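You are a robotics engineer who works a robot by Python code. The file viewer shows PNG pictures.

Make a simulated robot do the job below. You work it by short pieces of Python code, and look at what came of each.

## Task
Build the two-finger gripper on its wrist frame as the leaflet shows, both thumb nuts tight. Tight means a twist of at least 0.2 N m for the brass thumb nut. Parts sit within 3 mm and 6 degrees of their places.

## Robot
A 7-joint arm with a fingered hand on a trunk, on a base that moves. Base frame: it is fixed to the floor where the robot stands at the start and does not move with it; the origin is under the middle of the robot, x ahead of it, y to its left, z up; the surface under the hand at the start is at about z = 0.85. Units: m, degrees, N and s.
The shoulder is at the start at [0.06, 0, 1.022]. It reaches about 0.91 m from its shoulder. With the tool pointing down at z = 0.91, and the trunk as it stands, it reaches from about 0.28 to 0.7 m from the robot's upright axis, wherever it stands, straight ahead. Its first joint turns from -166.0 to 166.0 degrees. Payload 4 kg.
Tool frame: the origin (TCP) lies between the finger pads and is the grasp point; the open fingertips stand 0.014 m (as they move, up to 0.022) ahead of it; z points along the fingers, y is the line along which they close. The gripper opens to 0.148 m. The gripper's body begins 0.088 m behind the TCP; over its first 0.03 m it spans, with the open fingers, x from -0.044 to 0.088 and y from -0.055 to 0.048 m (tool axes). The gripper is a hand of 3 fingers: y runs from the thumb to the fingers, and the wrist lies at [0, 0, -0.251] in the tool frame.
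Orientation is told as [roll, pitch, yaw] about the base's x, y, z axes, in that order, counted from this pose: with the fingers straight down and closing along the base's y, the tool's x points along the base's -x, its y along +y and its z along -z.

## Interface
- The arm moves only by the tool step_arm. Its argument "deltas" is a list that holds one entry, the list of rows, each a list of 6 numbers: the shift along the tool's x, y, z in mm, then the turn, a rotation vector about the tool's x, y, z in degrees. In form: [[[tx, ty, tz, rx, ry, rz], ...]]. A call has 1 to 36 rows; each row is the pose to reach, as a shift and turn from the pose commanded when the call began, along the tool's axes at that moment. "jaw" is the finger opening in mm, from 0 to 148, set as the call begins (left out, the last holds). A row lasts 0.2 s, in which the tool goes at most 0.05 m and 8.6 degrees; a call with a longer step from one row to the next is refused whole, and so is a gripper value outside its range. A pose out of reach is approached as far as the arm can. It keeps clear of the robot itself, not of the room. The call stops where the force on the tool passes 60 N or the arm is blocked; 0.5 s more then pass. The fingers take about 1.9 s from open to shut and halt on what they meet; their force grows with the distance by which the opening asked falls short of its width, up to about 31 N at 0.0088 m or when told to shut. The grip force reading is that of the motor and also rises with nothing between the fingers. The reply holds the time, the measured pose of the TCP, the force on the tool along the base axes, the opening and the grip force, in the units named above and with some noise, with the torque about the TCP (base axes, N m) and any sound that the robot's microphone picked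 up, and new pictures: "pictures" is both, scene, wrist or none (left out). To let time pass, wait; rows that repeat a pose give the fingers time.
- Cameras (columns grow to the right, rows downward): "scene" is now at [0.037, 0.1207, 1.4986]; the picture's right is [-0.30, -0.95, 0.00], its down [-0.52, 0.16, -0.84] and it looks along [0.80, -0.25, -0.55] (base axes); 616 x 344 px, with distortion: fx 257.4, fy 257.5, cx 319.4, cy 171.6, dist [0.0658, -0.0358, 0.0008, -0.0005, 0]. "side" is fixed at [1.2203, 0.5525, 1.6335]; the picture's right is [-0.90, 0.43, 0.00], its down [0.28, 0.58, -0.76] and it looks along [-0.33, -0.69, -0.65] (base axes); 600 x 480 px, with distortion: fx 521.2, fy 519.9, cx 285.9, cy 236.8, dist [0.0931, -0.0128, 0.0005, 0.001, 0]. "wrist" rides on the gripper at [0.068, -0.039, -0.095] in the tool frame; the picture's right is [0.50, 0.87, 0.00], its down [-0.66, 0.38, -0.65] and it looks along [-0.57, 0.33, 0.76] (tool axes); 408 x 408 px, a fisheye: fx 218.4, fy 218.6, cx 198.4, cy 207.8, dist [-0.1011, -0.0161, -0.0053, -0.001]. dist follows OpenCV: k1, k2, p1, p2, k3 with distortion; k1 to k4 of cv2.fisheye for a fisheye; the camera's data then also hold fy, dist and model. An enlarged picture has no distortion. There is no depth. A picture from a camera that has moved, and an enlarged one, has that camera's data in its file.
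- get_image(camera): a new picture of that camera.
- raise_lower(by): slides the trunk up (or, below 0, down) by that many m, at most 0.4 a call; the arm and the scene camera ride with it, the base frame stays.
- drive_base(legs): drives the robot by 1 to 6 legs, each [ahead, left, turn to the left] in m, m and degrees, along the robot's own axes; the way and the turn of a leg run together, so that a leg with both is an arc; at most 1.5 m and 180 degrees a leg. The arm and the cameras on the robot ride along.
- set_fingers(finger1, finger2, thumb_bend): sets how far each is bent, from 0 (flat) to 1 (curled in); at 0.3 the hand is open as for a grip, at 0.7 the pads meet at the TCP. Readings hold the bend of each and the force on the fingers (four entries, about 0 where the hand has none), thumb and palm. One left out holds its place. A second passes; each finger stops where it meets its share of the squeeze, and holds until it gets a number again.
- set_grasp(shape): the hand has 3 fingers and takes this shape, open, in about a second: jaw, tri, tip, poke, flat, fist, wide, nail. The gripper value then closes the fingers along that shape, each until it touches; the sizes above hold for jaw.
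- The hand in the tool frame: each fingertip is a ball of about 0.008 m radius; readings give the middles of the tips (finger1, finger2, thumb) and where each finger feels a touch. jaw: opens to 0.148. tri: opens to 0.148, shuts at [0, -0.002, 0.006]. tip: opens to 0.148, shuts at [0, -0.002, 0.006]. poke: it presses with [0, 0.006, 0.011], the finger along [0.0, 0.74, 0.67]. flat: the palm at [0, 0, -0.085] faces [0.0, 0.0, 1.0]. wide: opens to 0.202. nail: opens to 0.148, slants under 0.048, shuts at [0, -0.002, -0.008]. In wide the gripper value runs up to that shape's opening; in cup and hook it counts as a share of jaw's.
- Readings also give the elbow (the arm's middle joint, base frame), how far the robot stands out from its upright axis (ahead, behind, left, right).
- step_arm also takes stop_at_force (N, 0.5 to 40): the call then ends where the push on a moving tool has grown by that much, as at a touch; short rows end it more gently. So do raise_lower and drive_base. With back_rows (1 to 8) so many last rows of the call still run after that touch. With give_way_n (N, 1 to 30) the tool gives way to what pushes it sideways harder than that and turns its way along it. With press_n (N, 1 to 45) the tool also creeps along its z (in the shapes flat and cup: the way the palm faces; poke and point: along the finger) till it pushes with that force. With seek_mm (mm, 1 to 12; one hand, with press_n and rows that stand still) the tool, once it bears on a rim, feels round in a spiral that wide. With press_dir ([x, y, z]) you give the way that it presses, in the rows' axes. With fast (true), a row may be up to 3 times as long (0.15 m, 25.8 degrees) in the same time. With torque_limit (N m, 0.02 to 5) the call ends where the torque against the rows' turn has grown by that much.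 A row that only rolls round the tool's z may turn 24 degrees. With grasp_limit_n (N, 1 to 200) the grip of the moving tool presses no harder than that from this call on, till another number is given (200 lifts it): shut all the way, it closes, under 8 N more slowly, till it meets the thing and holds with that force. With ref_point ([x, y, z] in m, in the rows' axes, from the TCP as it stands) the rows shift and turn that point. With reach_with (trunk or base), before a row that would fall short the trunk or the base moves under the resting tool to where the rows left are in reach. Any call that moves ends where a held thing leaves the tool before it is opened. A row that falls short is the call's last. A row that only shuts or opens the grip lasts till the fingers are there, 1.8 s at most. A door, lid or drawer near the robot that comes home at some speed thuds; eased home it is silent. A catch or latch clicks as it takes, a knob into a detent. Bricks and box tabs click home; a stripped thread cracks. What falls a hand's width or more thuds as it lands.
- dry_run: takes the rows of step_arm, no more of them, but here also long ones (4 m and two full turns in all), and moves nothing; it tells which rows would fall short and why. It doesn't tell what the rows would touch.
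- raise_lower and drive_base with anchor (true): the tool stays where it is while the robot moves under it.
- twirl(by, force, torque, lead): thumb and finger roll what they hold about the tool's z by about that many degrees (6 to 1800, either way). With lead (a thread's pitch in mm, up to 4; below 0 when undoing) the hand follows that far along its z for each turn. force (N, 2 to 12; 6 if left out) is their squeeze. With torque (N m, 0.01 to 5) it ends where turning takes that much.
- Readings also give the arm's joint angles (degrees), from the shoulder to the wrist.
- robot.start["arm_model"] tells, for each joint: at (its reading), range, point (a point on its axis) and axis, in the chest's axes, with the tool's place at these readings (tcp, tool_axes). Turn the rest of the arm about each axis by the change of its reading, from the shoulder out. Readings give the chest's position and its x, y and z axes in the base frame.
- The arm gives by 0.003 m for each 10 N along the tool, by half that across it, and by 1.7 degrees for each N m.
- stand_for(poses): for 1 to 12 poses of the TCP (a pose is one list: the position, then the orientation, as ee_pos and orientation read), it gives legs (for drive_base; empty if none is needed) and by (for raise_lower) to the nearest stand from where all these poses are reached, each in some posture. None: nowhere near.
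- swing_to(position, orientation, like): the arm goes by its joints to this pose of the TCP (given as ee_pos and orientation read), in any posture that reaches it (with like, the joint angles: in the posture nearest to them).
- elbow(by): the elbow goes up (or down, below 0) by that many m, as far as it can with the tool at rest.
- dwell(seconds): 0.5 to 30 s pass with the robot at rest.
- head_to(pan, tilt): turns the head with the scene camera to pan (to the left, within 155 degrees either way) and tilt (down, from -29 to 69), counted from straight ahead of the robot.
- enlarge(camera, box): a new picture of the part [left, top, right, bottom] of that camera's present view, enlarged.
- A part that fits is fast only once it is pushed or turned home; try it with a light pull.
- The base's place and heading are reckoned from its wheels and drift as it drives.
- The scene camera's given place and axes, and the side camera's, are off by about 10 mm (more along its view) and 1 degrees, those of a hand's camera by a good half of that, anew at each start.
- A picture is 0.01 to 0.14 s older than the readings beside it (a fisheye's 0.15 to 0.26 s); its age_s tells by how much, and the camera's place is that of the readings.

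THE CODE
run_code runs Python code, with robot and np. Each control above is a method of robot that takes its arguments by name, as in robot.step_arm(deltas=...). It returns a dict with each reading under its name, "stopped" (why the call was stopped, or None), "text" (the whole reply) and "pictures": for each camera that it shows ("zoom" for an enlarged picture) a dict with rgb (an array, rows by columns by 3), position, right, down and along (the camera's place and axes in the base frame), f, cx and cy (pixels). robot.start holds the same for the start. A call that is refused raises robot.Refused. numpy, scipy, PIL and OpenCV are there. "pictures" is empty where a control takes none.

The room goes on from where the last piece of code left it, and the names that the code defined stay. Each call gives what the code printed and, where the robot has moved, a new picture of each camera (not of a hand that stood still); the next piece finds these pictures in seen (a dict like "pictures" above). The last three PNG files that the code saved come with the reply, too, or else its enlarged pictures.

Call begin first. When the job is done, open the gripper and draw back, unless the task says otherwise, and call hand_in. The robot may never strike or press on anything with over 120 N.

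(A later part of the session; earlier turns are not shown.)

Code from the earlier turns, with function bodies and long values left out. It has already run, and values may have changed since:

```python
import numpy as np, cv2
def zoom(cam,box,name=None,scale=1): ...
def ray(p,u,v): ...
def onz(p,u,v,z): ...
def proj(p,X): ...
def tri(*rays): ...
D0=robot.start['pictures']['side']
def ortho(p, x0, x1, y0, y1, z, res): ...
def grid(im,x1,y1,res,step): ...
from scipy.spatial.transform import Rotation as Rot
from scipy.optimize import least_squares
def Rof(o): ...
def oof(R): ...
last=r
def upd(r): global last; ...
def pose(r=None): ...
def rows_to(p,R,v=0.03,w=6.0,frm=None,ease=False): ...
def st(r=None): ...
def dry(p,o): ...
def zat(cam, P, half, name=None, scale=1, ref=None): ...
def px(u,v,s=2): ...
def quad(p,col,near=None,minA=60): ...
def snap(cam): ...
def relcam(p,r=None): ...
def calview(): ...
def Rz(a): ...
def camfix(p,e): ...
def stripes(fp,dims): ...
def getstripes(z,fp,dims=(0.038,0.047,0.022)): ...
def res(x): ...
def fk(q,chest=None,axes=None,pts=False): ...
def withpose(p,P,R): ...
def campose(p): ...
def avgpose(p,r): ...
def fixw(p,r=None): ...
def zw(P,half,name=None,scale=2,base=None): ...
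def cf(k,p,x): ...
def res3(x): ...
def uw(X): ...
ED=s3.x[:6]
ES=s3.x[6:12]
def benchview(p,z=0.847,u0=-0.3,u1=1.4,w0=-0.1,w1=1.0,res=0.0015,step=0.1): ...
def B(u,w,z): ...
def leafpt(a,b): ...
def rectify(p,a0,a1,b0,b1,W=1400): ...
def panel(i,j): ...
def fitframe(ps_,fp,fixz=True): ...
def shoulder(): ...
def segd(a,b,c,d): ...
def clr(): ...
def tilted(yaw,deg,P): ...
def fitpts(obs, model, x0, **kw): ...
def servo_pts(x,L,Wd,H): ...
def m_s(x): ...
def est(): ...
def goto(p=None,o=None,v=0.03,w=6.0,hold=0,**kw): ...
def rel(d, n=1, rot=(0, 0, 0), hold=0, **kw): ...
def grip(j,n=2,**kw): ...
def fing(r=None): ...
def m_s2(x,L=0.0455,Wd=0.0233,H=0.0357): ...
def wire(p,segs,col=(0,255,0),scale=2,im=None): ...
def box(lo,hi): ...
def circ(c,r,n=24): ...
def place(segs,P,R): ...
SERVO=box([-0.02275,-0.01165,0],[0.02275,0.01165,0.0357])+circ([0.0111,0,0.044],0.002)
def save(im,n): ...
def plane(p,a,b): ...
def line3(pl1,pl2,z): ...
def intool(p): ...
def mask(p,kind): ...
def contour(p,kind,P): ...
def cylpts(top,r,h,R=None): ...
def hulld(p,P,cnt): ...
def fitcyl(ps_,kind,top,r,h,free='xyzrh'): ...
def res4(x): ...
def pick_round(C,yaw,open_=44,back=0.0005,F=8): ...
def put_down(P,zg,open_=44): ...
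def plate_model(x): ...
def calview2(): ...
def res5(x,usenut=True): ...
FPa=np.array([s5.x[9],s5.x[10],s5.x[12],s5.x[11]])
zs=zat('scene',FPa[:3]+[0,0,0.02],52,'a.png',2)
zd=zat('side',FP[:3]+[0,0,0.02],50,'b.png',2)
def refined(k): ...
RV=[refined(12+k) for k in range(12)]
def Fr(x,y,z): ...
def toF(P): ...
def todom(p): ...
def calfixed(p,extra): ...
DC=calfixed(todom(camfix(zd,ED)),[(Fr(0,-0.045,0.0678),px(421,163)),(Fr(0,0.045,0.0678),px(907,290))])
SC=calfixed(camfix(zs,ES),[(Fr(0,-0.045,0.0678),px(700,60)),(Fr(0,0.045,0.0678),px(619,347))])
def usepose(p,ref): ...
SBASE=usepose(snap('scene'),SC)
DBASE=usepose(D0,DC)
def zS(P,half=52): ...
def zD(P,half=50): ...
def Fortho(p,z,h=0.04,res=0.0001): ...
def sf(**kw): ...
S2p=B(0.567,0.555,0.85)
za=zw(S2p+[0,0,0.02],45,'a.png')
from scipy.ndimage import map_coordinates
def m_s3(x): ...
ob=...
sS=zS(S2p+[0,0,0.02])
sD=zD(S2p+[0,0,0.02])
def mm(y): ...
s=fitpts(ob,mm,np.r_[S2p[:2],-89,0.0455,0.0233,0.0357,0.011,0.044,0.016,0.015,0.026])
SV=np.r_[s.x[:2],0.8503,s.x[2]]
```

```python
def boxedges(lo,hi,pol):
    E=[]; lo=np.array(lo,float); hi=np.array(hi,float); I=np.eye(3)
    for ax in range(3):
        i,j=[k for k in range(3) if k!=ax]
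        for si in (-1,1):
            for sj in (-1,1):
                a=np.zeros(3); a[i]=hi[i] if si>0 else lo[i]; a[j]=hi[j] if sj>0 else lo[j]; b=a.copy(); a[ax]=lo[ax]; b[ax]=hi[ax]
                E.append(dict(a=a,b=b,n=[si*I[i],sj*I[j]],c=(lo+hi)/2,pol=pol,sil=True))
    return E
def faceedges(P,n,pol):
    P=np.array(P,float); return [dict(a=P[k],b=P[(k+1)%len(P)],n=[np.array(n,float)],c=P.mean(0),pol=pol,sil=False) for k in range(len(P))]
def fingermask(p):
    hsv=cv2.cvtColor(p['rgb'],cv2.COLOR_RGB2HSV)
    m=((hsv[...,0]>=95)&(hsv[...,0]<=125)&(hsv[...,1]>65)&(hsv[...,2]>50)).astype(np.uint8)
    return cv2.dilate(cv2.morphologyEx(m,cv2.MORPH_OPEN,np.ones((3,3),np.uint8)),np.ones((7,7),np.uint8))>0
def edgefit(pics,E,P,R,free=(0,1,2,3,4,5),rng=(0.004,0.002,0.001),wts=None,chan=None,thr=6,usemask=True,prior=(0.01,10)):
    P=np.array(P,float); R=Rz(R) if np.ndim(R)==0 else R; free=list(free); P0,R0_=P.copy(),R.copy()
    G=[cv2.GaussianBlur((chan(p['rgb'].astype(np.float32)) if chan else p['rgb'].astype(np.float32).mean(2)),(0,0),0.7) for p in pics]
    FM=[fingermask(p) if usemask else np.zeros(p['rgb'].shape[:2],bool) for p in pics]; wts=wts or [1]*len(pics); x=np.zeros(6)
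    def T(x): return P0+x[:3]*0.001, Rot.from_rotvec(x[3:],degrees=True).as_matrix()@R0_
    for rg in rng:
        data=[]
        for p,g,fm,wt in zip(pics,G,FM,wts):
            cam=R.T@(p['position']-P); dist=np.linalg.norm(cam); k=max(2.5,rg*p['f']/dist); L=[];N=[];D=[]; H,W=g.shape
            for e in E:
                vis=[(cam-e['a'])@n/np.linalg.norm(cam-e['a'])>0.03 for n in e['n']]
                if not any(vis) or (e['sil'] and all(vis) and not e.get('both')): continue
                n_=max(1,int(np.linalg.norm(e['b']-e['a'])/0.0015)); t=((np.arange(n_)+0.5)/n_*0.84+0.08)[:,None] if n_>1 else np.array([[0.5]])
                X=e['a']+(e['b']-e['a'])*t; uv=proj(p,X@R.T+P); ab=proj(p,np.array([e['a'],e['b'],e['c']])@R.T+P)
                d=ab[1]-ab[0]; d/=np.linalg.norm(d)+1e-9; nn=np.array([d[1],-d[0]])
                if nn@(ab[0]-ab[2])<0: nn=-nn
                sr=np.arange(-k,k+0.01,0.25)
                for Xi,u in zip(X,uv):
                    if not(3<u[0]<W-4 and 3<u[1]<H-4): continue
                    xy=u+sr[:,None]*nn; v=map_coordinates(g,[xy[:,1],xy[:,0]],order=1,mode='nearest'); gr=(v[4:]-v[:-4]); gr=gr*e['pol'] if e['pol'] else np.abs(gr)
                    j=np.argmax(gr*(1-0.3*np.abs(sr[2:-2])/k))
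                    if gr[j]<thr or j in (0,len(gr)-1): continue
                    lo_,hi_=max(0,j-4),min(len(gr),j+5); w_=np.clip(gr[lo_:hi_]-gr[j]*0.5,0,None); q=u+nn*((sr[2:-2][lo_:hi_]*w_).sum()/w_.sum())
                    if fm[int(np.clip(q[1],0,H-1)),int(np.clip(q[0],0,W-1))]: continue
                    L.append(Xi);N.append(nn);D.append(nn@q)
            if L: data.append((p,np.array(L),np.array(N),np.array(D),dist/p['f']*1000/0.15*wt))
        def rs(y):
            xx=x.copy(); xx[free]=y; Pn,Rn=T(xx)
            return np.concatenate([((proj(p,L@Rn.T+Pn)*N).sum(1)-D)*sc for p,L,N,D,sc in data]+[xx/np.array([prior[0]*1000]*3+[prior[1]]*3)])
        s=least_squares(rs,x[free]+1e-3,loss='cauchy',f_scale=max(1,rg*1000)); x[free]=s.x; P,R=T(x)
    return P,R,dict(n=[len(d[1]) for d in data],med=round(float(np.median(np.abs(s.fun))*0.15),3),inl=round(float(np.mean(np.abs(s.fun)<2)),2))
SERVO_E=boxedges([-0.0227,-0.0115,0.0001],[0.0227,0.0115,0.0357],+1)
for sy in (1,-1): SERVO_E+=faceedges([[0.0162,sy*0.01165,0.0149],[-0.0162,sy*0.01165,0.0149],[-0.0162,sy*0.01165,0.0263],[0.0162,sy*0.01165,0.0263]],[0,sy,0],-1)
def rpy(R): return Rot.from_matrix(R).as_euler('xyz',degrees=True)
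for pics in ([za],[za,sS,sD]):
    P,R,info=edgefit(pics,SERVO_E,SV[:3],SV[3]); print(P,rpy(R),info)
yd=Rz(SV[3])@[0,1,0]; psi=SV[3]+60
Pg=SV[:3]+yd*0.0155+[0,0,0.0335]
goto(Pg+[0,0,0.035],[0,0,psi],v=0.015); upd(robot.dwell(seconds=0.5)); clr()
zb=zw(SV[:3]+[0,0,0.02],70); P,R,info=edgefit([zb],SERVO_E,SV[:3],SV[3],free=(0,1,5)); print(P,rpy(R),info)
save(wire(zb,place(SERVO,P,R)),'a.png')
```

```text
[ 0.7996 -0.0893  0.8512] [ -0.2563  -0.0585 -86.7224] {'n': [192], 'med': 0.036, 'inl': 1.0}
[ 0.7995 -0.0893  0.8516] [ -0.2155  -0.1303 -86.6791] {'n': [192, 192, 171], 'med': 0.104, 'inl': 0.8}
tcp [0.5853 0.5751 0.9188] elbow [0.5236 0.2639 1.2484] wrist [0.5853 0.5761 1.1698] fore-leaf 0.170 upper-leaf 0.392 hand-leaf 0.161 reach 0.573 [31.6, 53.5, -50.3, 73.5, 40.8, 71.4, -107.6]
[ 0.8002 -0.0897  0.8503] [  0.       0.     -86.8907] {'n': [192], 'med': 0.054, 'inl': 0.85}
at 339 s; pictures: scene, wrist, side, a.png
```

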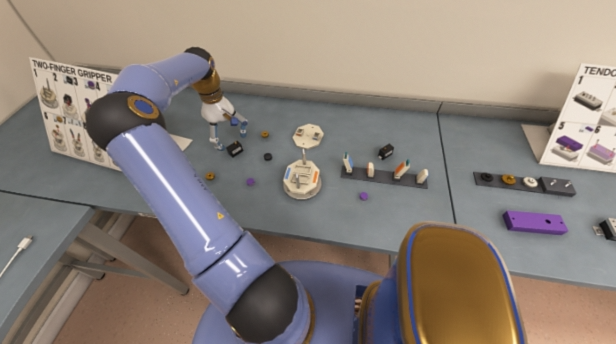

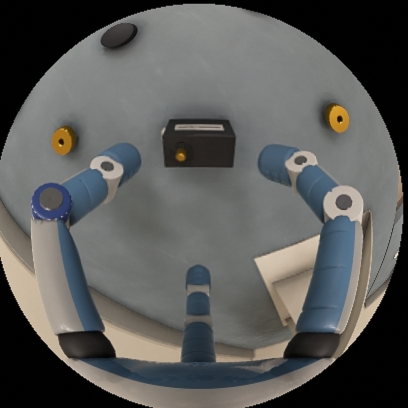

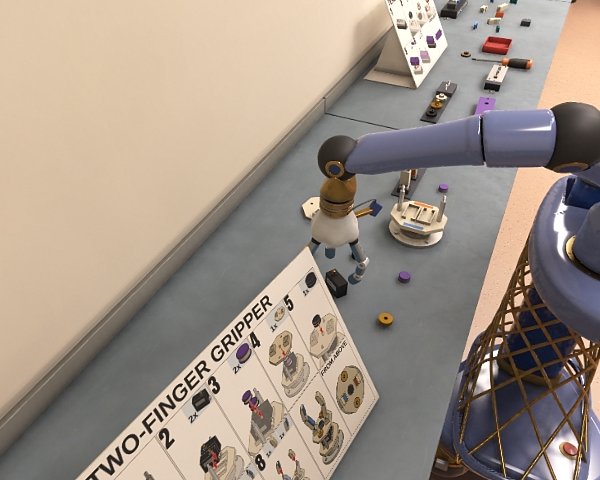

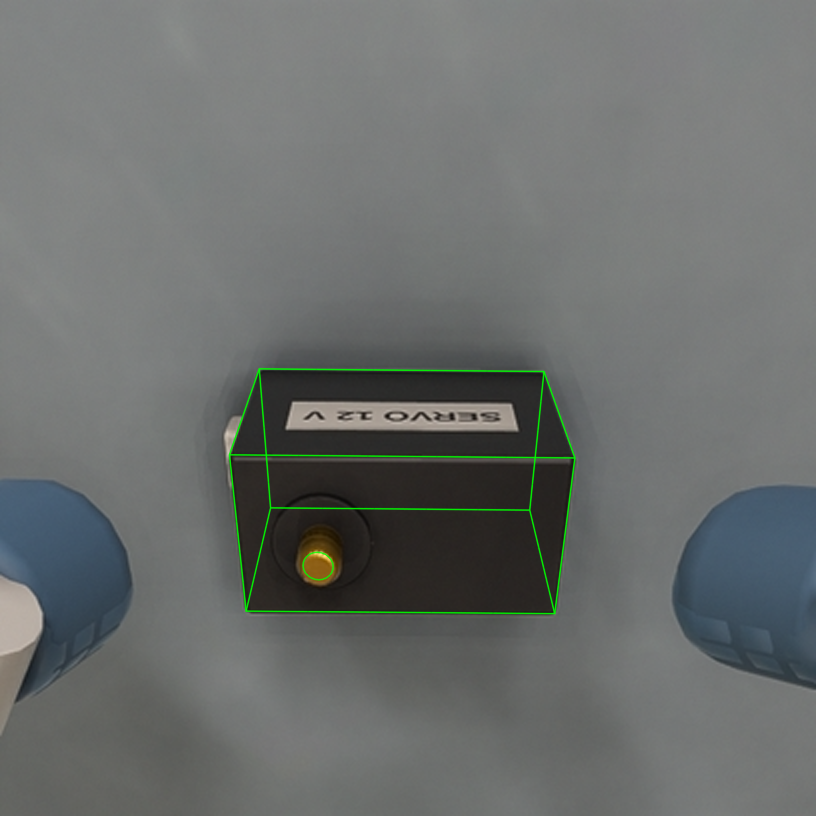

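```python
SV=np.r_[P,rpy(R)[2]]; yd=Rz(SV[3])@[0,1,0]
Pg=SV[:3]+yd*0.0168+[0,0,0.032]
goto(Pg,[0,0,psi],v=0.008,stop_at_force=4); clr()
def intoolP(P,R,p): return p['R'].T@(P-p['tcp']), p['R'].T@R
SVP,SVR=SV[:3].copy(),Rz(SV[3])
def seeservo(name=None,allc=False,free=(0,1,2,3,4,5)):
    global SVP,SVR
    z=zw(SVP+[0,0,0.02],75); pics=[z]+([zS(SVP+[0,0,0.02]),zD(SVP+[0,0,0.02])] if allc else [])
    SVP,SVR,info=edgefit(pics,SERVO_E,SVP,SVR,free=free,wts=[1,0.5,0.5][:len(pics)])
    print('servo',SVP,rpy(SVR).round(2),'rel',((SVP-z['tcp'])*1000).round(1),info)
    if name: save(wire(z,place(SERVO,SVP,SVR)),name)
    return pics
for b in (0.545,0.565,0.58,0.595):
    sf(finger1=b,thumb_bend=b); fing(); seeservo('a.png')
```

```text
tcp [0.5868 0.5772 0.8827] elbow [0.5298 0.2735 1.2288] wrist [0.5867 0.5782 1.1337] fore-leaf 0.161 upper-leaf 0.375 hand-leaf 0.160 reach 0.570 [31.7, 57.0, -49.6, 74.6, 43.6, 67.9, -109.1]
w 0.0508 gf 0.0 ff [0.0, 0.0, 0.0, 0.1, 0.0, 0.0] tips [[32.6, 19.1, 6.0], [-70.3, 41.1, 6.1], [0.4, -38.4, 6.2]] bend [0.54, 0.3, 0.54] ['mean force: [0.02, 0.24, 0.19]']
servo [ 0.8003 -0.0902  0.851 ] [ -0.43  -0.14 -86.95] rel [-17.7  -0.8 -31.5] {'n': [183], 'med': 0.059, 'inl': 1.0}
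w 0.0436 gf 2.8 ff [2.4, 0.0, 0.0, 0.1, 2.5, 0.0] tips [[30.2, 16.2, 5.8], [-70.3, 41.1, 6.1], [0.3, -33.5, 5.8]] bend [0.56, 0.3, 0.56] ['mean force: [-0.02, 0.02, -0.17]', 'touch: [[0.0271, 0.0121, 0.0071], -, [0.0031, -0.028, 0.0061]]']
servo [ 0.8013 -0.0903  0.8515] [ -0.16  -0.96 -86.95] rel [-16.8  -0.9 -30.9] {'n': [168], 'med': 0.058, 'inl': 1.0}
w 0.0429 gf 4.5 ff [4.5, 0.0, 0.0, 0.0, 4.7, 0.0] tips [[29.6, 18.1, 6.8], [-70.3, 41.1, 6.1], [-0.5, -31.9, 7.8]] bend [0.56, 0.3, 0.58] ['mean force: [0.03, -0.09, 0.37]', 'touch: [[0.0257, 0.0131, 0.0055], -, [0.0032, -0.0273, 0.0079]]']
servo [ 0.8019 -0.089   0.851 ] [ -0.43  -0.18 -87.39] rel [-16.1   0.5 -31.8] {'n': [166], 'med': 0.06, 'inl': 1.0}
w 0.0421 gf 6.1 ff [6.4, 0.0, 0.0, 0.0, 6.7, 0.0] tips [[31.7, 19.8, 7.6], [-70.3, 41.1, 6.1], [0.2, -27.5, 5.7]] bend [0.54, 0.3, 0.59] ['mean force: [0.16, -0.19, 0.7]', 'touch: [[0.029, 0.0154, 0.0066], -, [0.0033, -0.0237, 0.0066]]']
servo [ 0.8023 -0.087   0.8517] [ -0.38  -1.76 -83.65] rel [-15.8   2.5 -31.3] {'n': [164], 'med': 0.061, 'inl': 1.0}
at 345 s; pictures: scene, wrist, side, a.png
```

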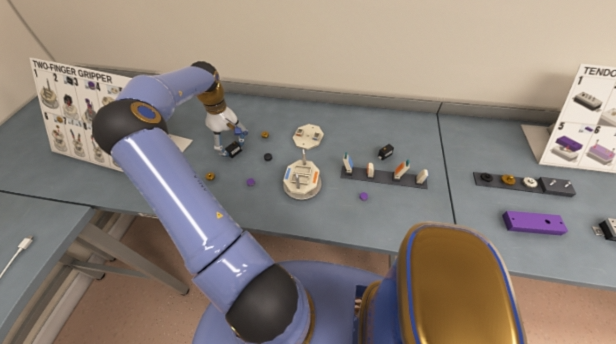

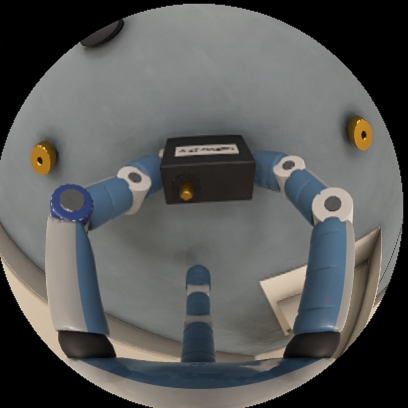

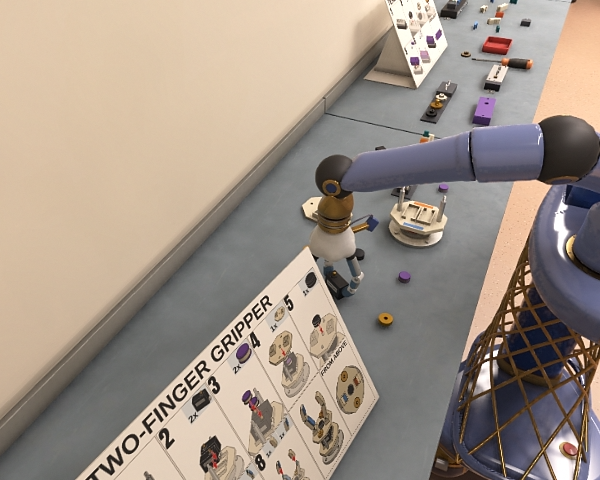

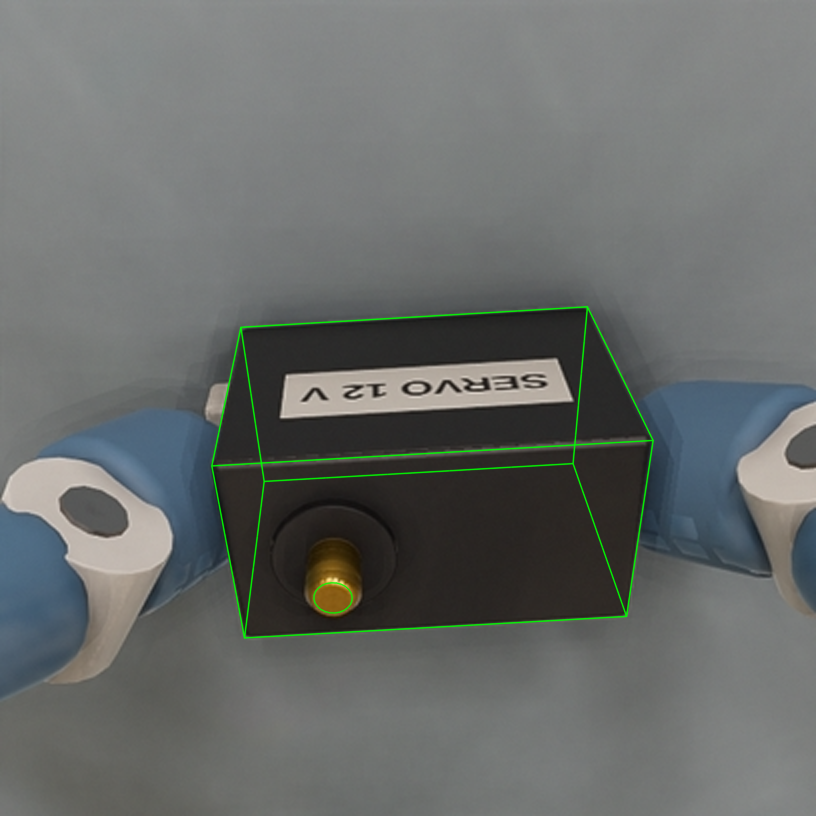

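```python
def carry(fn):
    # run a move, and carry the servo estimate along with the hand
    global SVP,SVR
    P0,R0_=est(); r=fn(); P1,R1=est(); Rr=R1@R0_.T; SVP=P1+Rr@(SVP-P0); SVR=Rr@SVR; return r
carry(lambda:rel([0,0,0.012],4)); fing(); seeservo()
for i in range(3):
    upd(robot.dwell(seconds=2)); fing(); seeservo('a.png')
```

```text
w 0.0422 gf 6.5 ff [6.3, 0.0, 0.1, 0.0, 6.3, 0.0] tips [[33.4, 20.4, 7.0], [-70.3, 41.1, 6.1], [-0.5, -26.9, 4.9]] bend [0.53, 0.3, 0.59] ['touch: [[0.0293, 0.0148, 0.0069], -, [0.0028, -0.0208, 0.0058]]']
servo [ 0.8015 -0.0854  0.8624] [ -0.41  -3.37 -81.42] rel [-16.1   2.8 -31.5] {'n': [167], 'med': 0.043, 'inl': 1.0}
w 0.0422 gf 5.2 ff [6.3, 0.1, 0.0, 0.1, 6.3, 0.0] tips [[33.4, 20.4, 7.0], [-70.3, 41.1, 6.1], [-0.5, -26.9, 4.9]] bend [0.53, 0.3, 0.59] ['mean force: [0.16, -0.11, -0.48]', 'touch: [[0.0294, 0.0148, 0.0068], -, [0.0037, -0.0217, 0.006]]']
servo [ 0.8015 -0.0854  0.8623] [ -0.41  -3.35 -81.42] rel [-16.1   2.9 -31.4] {'n': [167], 'med': 0.04, 'inl': 0.99}
w 0.0422 gf 6.6 ff [6.3, 0.0, 0.1, 0.1, 6.2, 0.1] tips [[33.4, 20.4, 7.0], [-70.3, 41.1, 6.1], [-0.5, -26.9, 4.9]] bend [0.53, 0.3, 0.59] ['mean force: [-0.02, 0.06, -0.59]', 'touch: [[0.0288, 0.0155, 0.0073], -, [0.003, -0.0225, 0.0061]]']
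servo [ 0.8015 -0.0854  0.8623] [ -0.41  -3.34 -81.42] rel [-16.1   2.9 -31.4] {'n': [168], 'med': 0.042, 'inl': 0.99}
w 0.0422 gf 6.3 ff [6.3, 0.0, 0.0, 0.0, 6.2, 0.1] tips [[33.4, 20.4, 7.0], [-70.3, 41.1, 6.1], [-0.5, -26.9, 4.9]] bend [0.53, 0.3, 0.59] ['mean force: [-0.13, -0.23, -0.51]', 'touch: [[0.0278, 0.015, 0.0077], -, [0.0023, -0.0225, 0.0063]]']
servo [ 0.8015 -0.0854  0.8623] [ -0.41  -3.35 -81.42] rel [-16.1   2.9 -31.4] {'n': [167], 'med': 0.042, 'inl': 0.99}
at 352 s; pictures: scene, wrist, side, a.png
```

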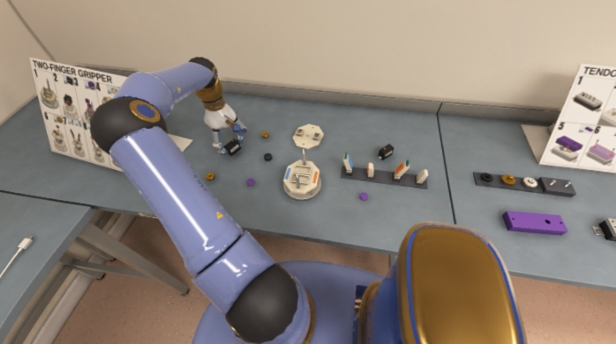

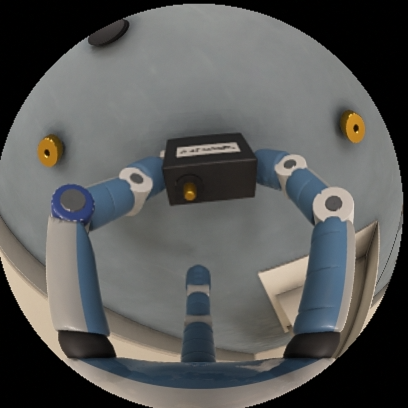

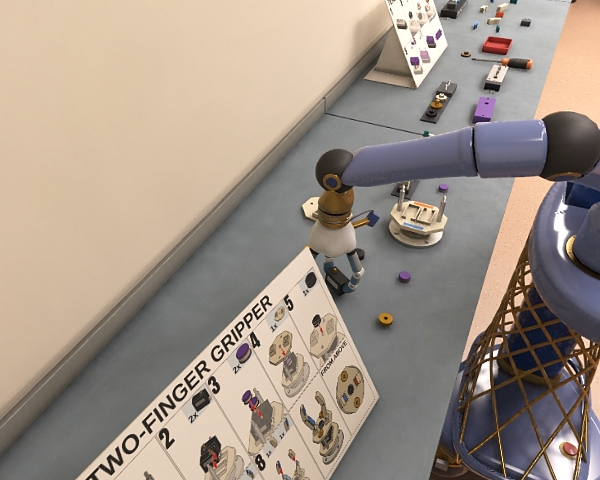

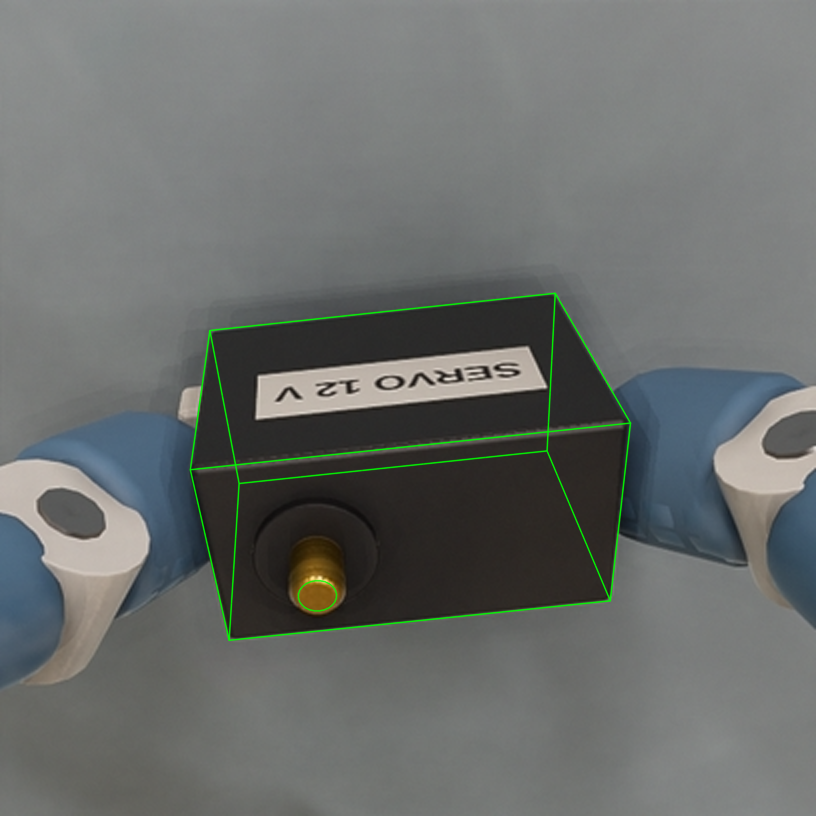

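```python
sf(finger2=0.2); fing(); seeservo()
def part_to(Pp,Rp,Pt,Rt,**kw):
    P0,R0_=est(); Rr=Rt@Rp.T
    return goto(Pt+Rr@(P0-Pp),Rr@R0_,**kw)
def servo_to(Pt,Rt,**kw): return carry(lambda:part_to(SVP,SVR,Pt,Rt,**kw))
carry(lambda:rel([0,0,0.125],10)); seeservo(); clr()
Rt=Rz(FPa[3]+180); Pt=Fr(0,0.017,0)
servo_to(Pt+[0,0,0.088],Rt,v=0.015,w=4); upd(robot.dwell(seconds=0.5)); fing(); pics=seeservo('a.png'); clr()
print(toF(SVP)*1000)
```

```text
w 0.0424 gf 5.1 ff [5.4, 0.1, 0.0, 0.0, 5.3, 0.0] tips [[34.0, 17.0, 7.7], [-81.2, 45.8, 0.0], [0.0, -30.3, 6.8]] bend [0.54, 0.2, 0.59] ['mean force: [-0.33, 0.11, -0.64]', 'touch: [[0.0291, 0.0123, 0.0069], -, [0.0023, -0.0257, 0.0067]]']
servo [ 0.7992 -0.0881  0.8611] [ -1.98   0.54 -83.85] rel [-18.4   0.2 -32.6] {'n': [170], 'med': 0.037, 'inl': 1.0}
servo [ 0.7991 -0.0865  0.9871] [ -1.85  -1.3  -81.18] rel [-18.2   1.3 -32.3] {'n': [167], 'med': 0.026, 'inl': 1.0}
tcp [0.5867 0.5753 1.0189] elbow [0.5041 0.2605 1.2744] wrist [0.5871 0.5761 1.2699] fore-leaf 0.223 upper-leaf 0.415 hand-leaf 0.159 reach 0.597 [32.4, 48.9, -54.0, 63.4, 37.8, 84.4, -104.0]
w 0.0424 gf 5.7 ff [5.3, 0.0, 0.0, 0.0, 5.3, 0.0] tips [[34.0, 17.0, 7.7], [-81.2, 45.8, 0.0], [0.0, -30.3, 6.8]] bend [0.54, 0.2, 0.59] ['mean force: [0.3, 0.01, -0.45]', 'touch: [[0.0294, 0.012, 0.0069], -, [0.0033, -0.0246, 0.0073]]']
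servo [ 0.5306 -0.1588  0.987 ] [   0.25   -0.4  -141.97] rel [ -6.5  15.9 -32.9] {'n': [162], 'med': 0.027, 'inl': 0.98}
tcp [0.3144 0.4701 1.0197] elbow [0.4321 0.1769 1.3655] wrist [0.3096 0.4611 1.2705] fore-leaf 0.472 upper-leaf 0.554 hand-leaf 0.442 reach 0.421 [17.6, 27.3, -87.0, 114.0, 31.9, 66.2, -81.3]
[-0.9878 15.7119 87.9067]
at 360 s; pictures: scene, wrist, side, a.png
```

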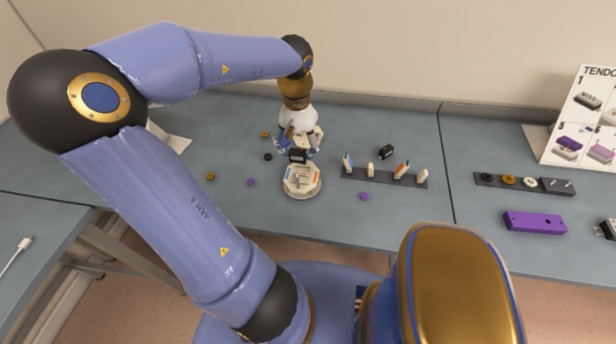

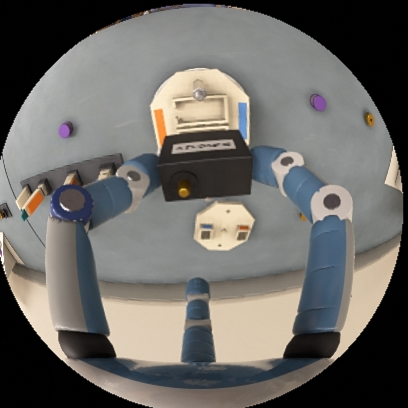

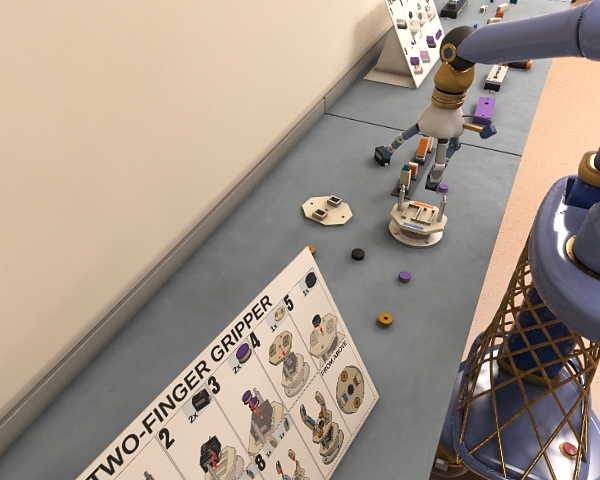

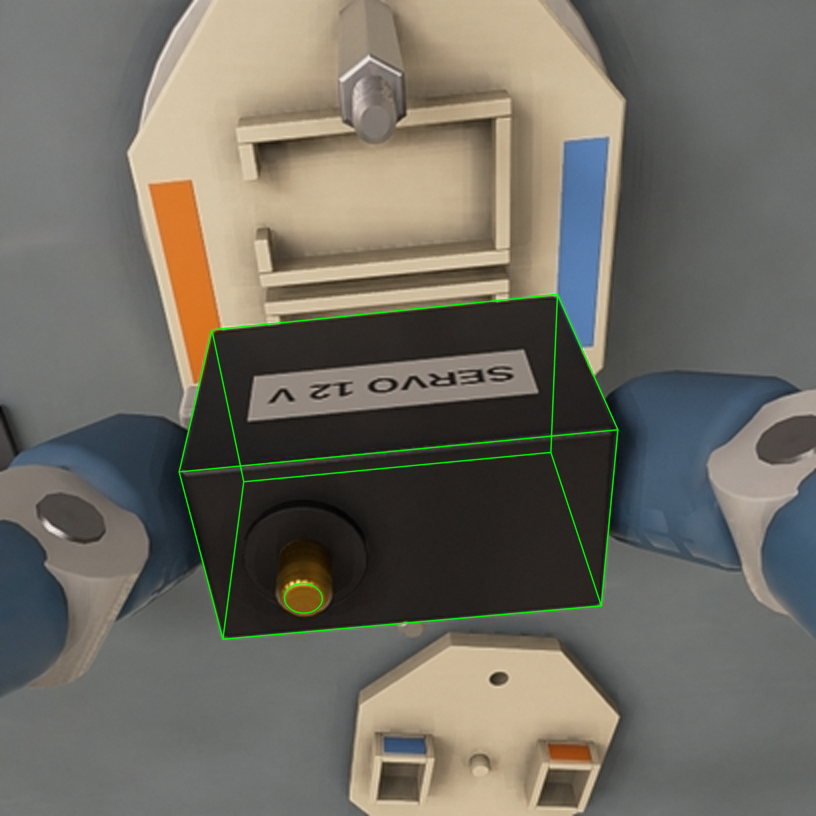

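```python
FRAME_E=[]
for sx in (1,-1): FRAME_E+=faceedges([[sx*0.038,-0.022,0],[sx*0.047,-0.022,0],[sx*0.047,0.022,0],[sx*0.038,0.022,0]],[0,0,1],+1)
minRB=lambda im:np.minimum(im[...,0],im[...,2])
def rect(x0,x1,y0,y1,z):
    P=np.array([[x0,y0,z],[x1,y0,z],[x1,y1,z],[x0,y1,z]]); return [(P[k],P[(k+1)%4]) for k in range(4)]
FRAMEW=rect(-.0234,.0234,.0046,.0294,.0075)+rect(-.0234,.0234,-.0046,-.0294,.0075)+rect(.038,.047,-.022,.022,0)+rect(-.038,-.047,-.022,.022,0)+circ([0,.045,.0678],.002)+circ([0,-.045,.0678],.002)
def regw(z,E=None,P=None,R=None,free=(0,1,2),**kw):
    # shift a hand picture's pose so that the frame sits at its known place
    P=FPa[:3] if P is None else P; R=FPa[3] if R is None else R
    kw=kw or dict(chan=minRB,usemask=False,thr=20)
    P1,R1,info=edgefit([z],E or FRAME_E,P,R,free=free,rng=(0.0025,0.001,0.0006),prior=(0.0015,0.3),**kw)
    q=dict(z); d=P-P1; q['position']=z['position']+d; q['tcp']=z['tcp']+d; print('reg',(d*1000).round(2),info); return q
def checkservo(show=True):
    global SVP,SVR
    upd(robot.dwell(seconds=0.5))
    z=regw(zw(SVP+[0,0,0.01],80)); a=zS(SVP+[0,0,0.01]); b=zD(SVP+[0,0,0.01])
    P,R,i1=edgefit([z],SERVO_E,SVP,SVR); print('wrist',(toF(P)*1000).round(2),rpy(Rz(-FPa[3])@R).round(2),i1)
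    P2,R2,i2=edgefit([a,b],SERVO_E,P,R,free=(0,1,2),rng=(0.0015,0.001)); print('fixed',(toF(P2)*1000).round(2),i2)
    SVP,SVR=P,R
    if show:
        for p,n in ((z,'a.png'),(a,'b.png'),(b,'c.png')):
            im=wire(p,place(FRAMEW,FPa[:3],FPa[3]),(255,0,255),im=wire(p,place(SERVO,P,R)))
            if n!='a.png': h,w_=im.shape[:2]; im=im[max(0,h//2-330):h//2+330,w_//2-400:w_//2+400]
            save(im,n)
servo_to(Pt+[0,0,0.04],Rt,v=0.01,stop_at_force=3); seeservo()
servo_to(Pt+[0,0,0.013],Rt,v=0.006,stop_at_force=3); checkservo()
```

```text
servo [ 0.531  -0.1576  0.9396] [   0.03    0.15 -142.09] rel [ -6.3  16.2 -32.8] {'n': [166], 'med': 0.025, 'inl': 0.98}
reg [-0.23 -0.04  0.36] {'n': [43], 'med': 0.036, 'inl': 0.96}
wrist [-0.01 17.57 13.05] [   0.12   -0.1  -179.86] {'n': [152], 'med': 0.06, 'inl': 0.96}
fixed [ 0.08 17.86 13.15] {'n': [130, 131], 'med': 0.15, 'inl': 0.72}
at 364 s; pictures: scene, wrist, side, a.png, b.png, c.png
```

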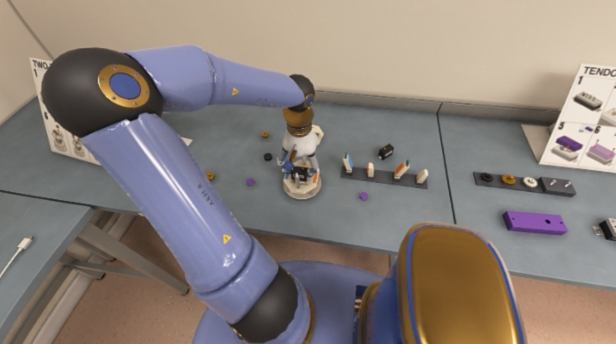

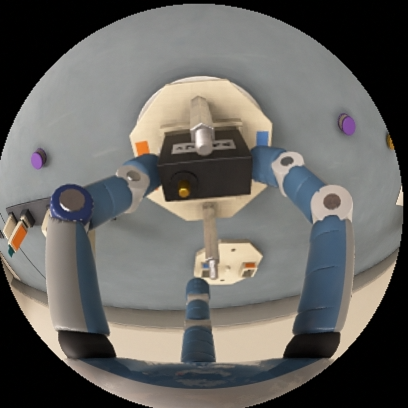

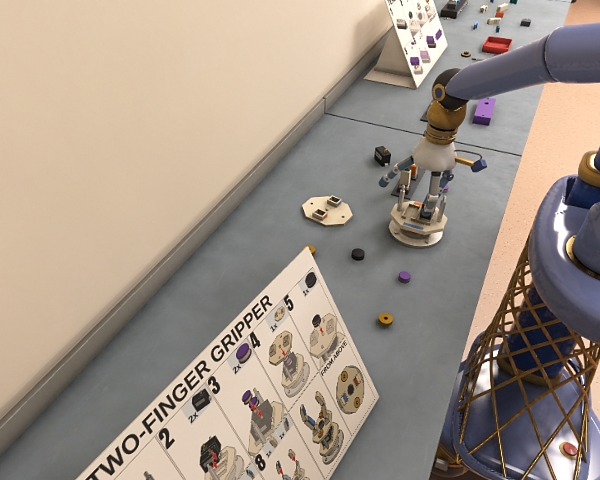

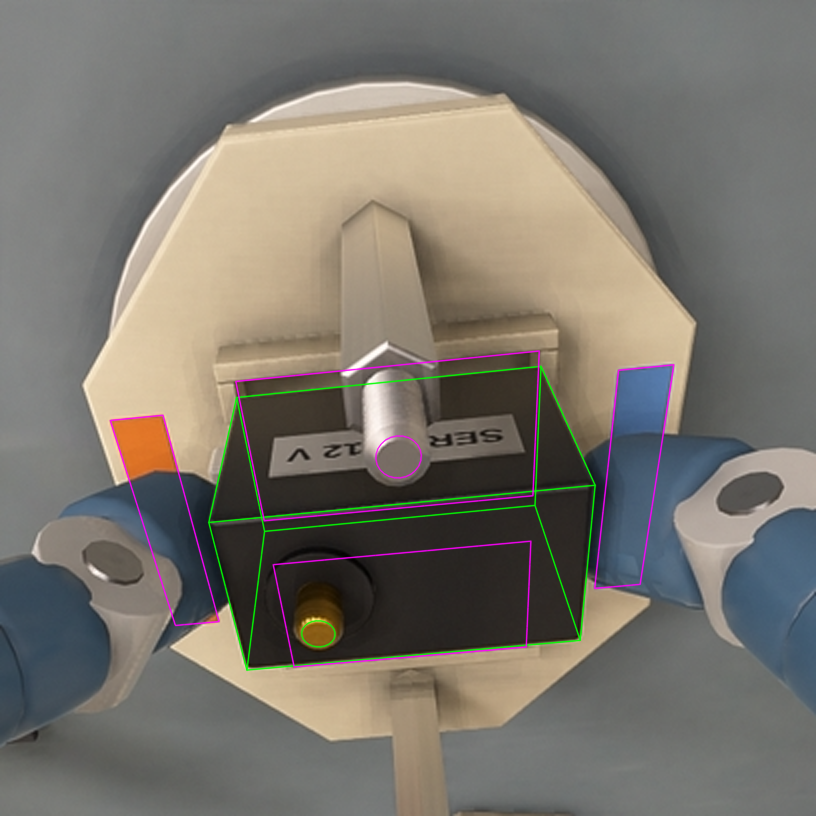

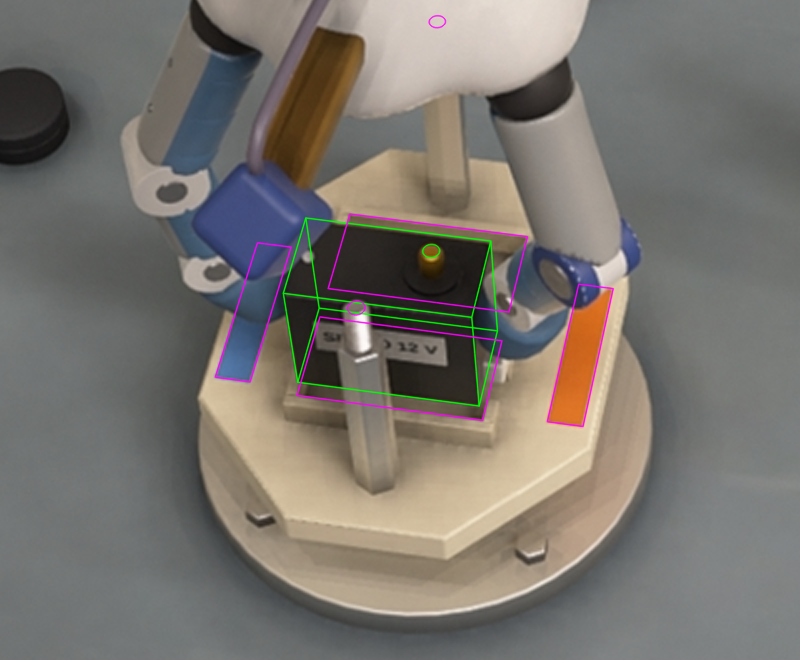

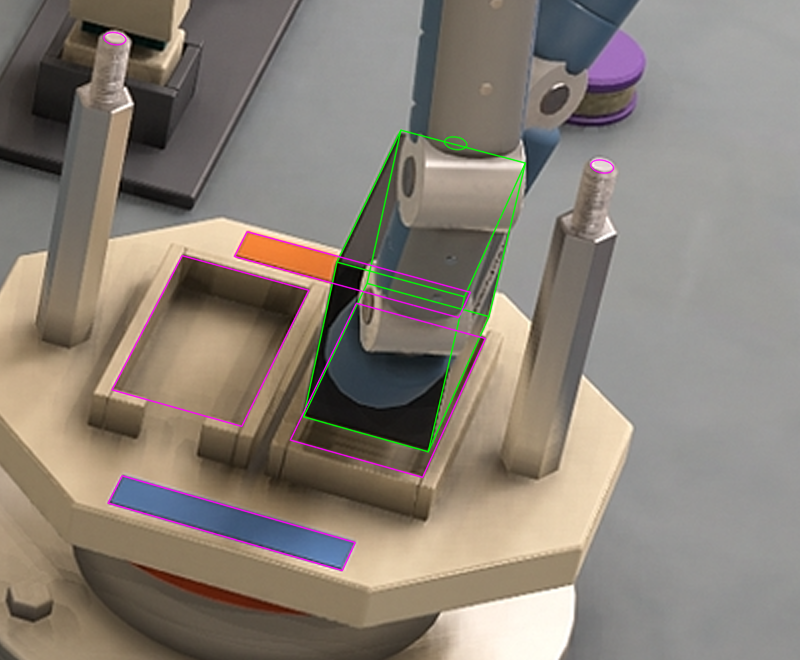

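```python
def Fv(x,y,z): return Rz(FPa[3])@np.array([x,y,z])
carry(lambda:rel(Fv(0,-0.0007,-0.003),2)); checkservo(False)
e=toF(SVP)-[0,0.017,0]; print(e*1000)
if np.hypot(e[0],e[1])>0.0003: carry(lambda:rel(Fv(-e[0],-e[1],0),1)); checkservo(False)
carry(lambda:rel([0,0,-0.013],10,stop_at_force=3)); st(); fing(); checkservo()
```

```text
reg [-0.08 -0.04  0.73] {'n': [43], 'med': 0.043, 'inl': 0.98}
wrist [ 0.11 16.37  9.9 ] [   0.04   -0.13 -179.98] {'n': [153], 'med': 0.061, 'inl': 0.97}
fixed [ 0.34 16.23  9.43] {'n': [128, 136], 'med': 0.145, 'inl': 0.66}
[ 0.1067 -0.6335  9.9025]
reg [-0.11 -0.06  0.59] {'n': [43], 'med': 0.04, 'inl': 0.98}
wrist [ 0.08 16.36  9.87] [   0.04   -0.1  -179.97] {'n': [151], 'med': 0.061, 'inl': 0.98}
fixed [ 0.36 16.19  9.46] {'n': [127, 132], 'med': 0.14, 'inl': 0.67}
STOPPED: stopped in row 10: the force on the tool changed by as much as was asked; the commanded pose now lies on the row's line, as far along as the tool got
t 368.7 pos [0.5377, -0.1744, 0.9313] ori [2.4, -0.5, -87.9] F [-0.1, -0.9, 1.0] M [0.03, -0.03, -0.02] w 0.0426 gf 5.4 q [28.9, 32.3, -72.7, 121.8, 41.8, 53.9, -89.2]
w 0.0426 gf 5.4 ff [5.2, 0.1, 0.0, 0.0, 5.4, 0.1] tips [[33.6, 16.9, 7.6], [-81.2, 45.8, 0.0], [-0.6, -29.7, 6.4]] bend [0.54, 0.2, 0.58] ['touch: [[0.0306, 0.0119, 0.0077], -, [0.0025, -0.0254, 0.0054]]']
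reg [-0.54  0.61 -0.21] {'n': [45], 'med': 0.056, 'inl': 0.94}
wrist [ 0.73 14.81 -0.08] [   4.73    1.48 -177.78] {'n': [143], 'med': 0.148, 'inl': 0.68}
fixed [ 1.56 14.   -1.41] {'n': [109, 75], 'med': 0.182, 'inl': 0.65}
at 369 s; pictures: scene, wrist, side, a.png, b.png, c.png
```

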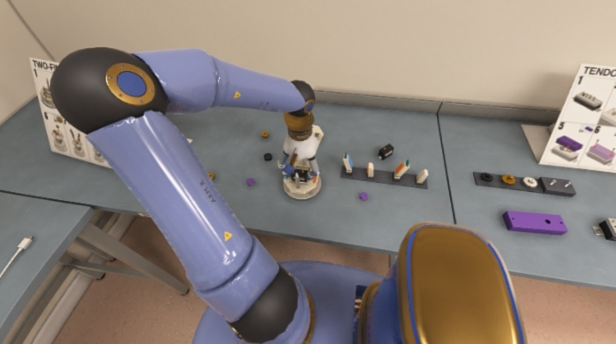

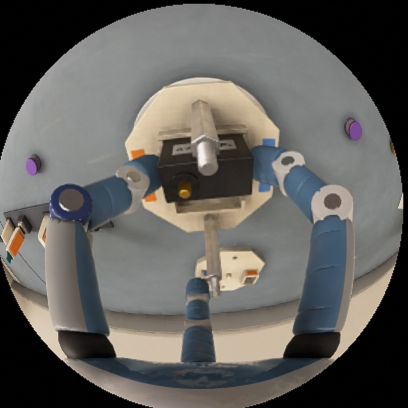

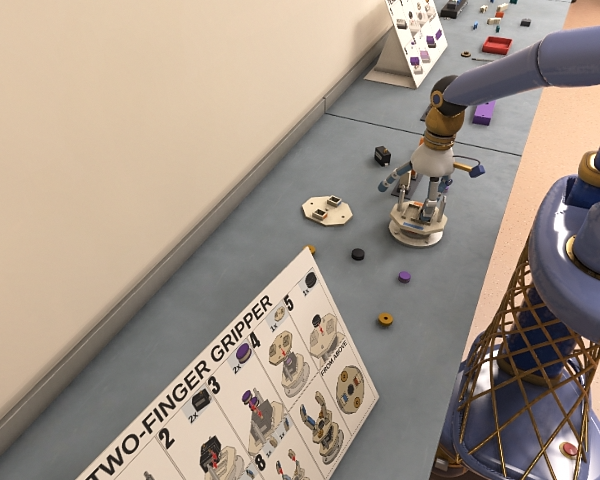

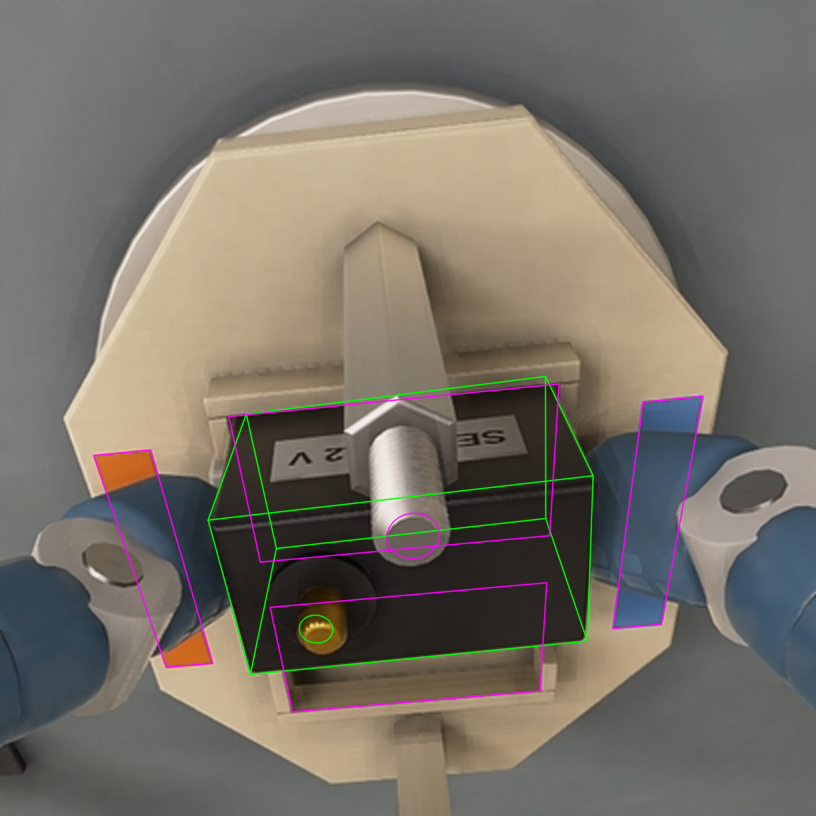

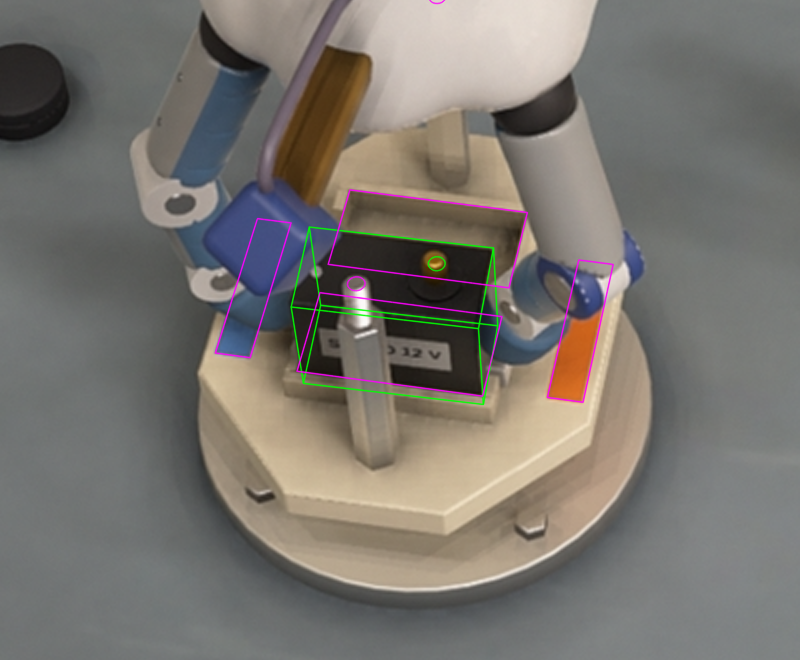

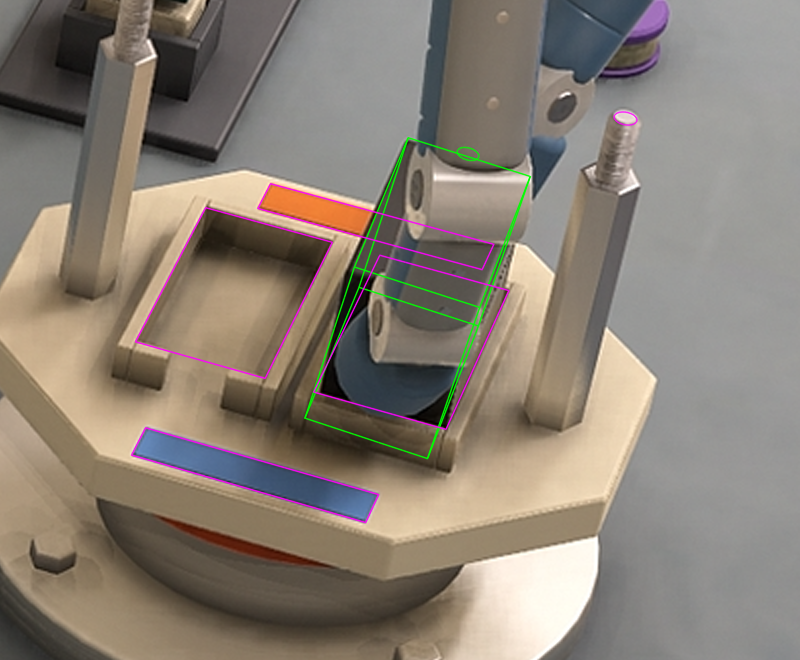

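```python
sf(finger1=0.5,thumb_bend=0.5); fing(); print(last['text'][-300:])
rel([0,0,0.07],6); upd(robot.dwell(seconds=0.5))
TOP_E=[e for e in boxedges([-0.0227,-0.0115,0.011],[0.0227,0.0115,0.0357],+1) if max(e['a'][2],e['b'][2])>0.02]+SERVO_E[12:]
SHAFT=[dict(a=a,b=b,n=[np.array([0,0,1.])],c=np.array([0.011,0,0.0442]),pol=0,sil=False) for a,b in circ([0.011,0,0.0442],0.002,8)]
def seated(P,R,name='a.png'):
    z=regw(zw(FPa[:3]+[0,0,0.01],70)); a=zS(P+[0,0,0.01]); b=zD(P+[0,0,0.01])
    P,R,i1=edgefit([z,a,b],TOP_E,P,R,rng=(0.002,0.001),wts=[1,0.5,0.5],prior=(0.002,1)); print((toF(P)*1000).round(2),rpy(Rz(-FPa[3])@R).round(2),i1)
    save(wire(z,place(SERVO,P,R)),name); save(wire(b,place(SERVO,P,R)),'b.png'); return P,R
SA=seated(Pt,Rt)
```

```text
w 0.0623 gf 0.1 ff [0.0, 0.0, 0.1, 0.0, 0.0, 0.0] tips [[38.9, 22.1, 5.9], [-81.2, 45.8, 0.0], [0.3, -44.2, 5.7]] bend [0.5, 0.2, 0.5] ['mean force: [0.11, -0.33, 0.36]']
 [0.479, 0.1021, 1.3449]
trunk travel left (down, up): [-0.503, 0.087]
robot x, y, heading: [0.2404, 0.0728, 38.3]
stands out: [0.283, 0.34, 0.318, 0.48]
chest position: [0.2402, 0.0709, 1.067]
chest axes: [[0.7841, 0.6207, 0.0], [-0.6207, 0.7841, 0.0], [0.0, 0.0, 1.0]]
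head pan, tilt: [-81.9, 52.0]
reg [-0.23 -0.1   0.52] {'n': [140], 'med': 0.039, 'inl': 1.0}
[-0.12 17.89 -0.14] [ -1.04  -0.4  179.37] {'n': [142, 115, 114], 'med': 0.095, 'inl': 0.9}
at 372 s; pictures: scene, wrist, side, a.png, b.png
```

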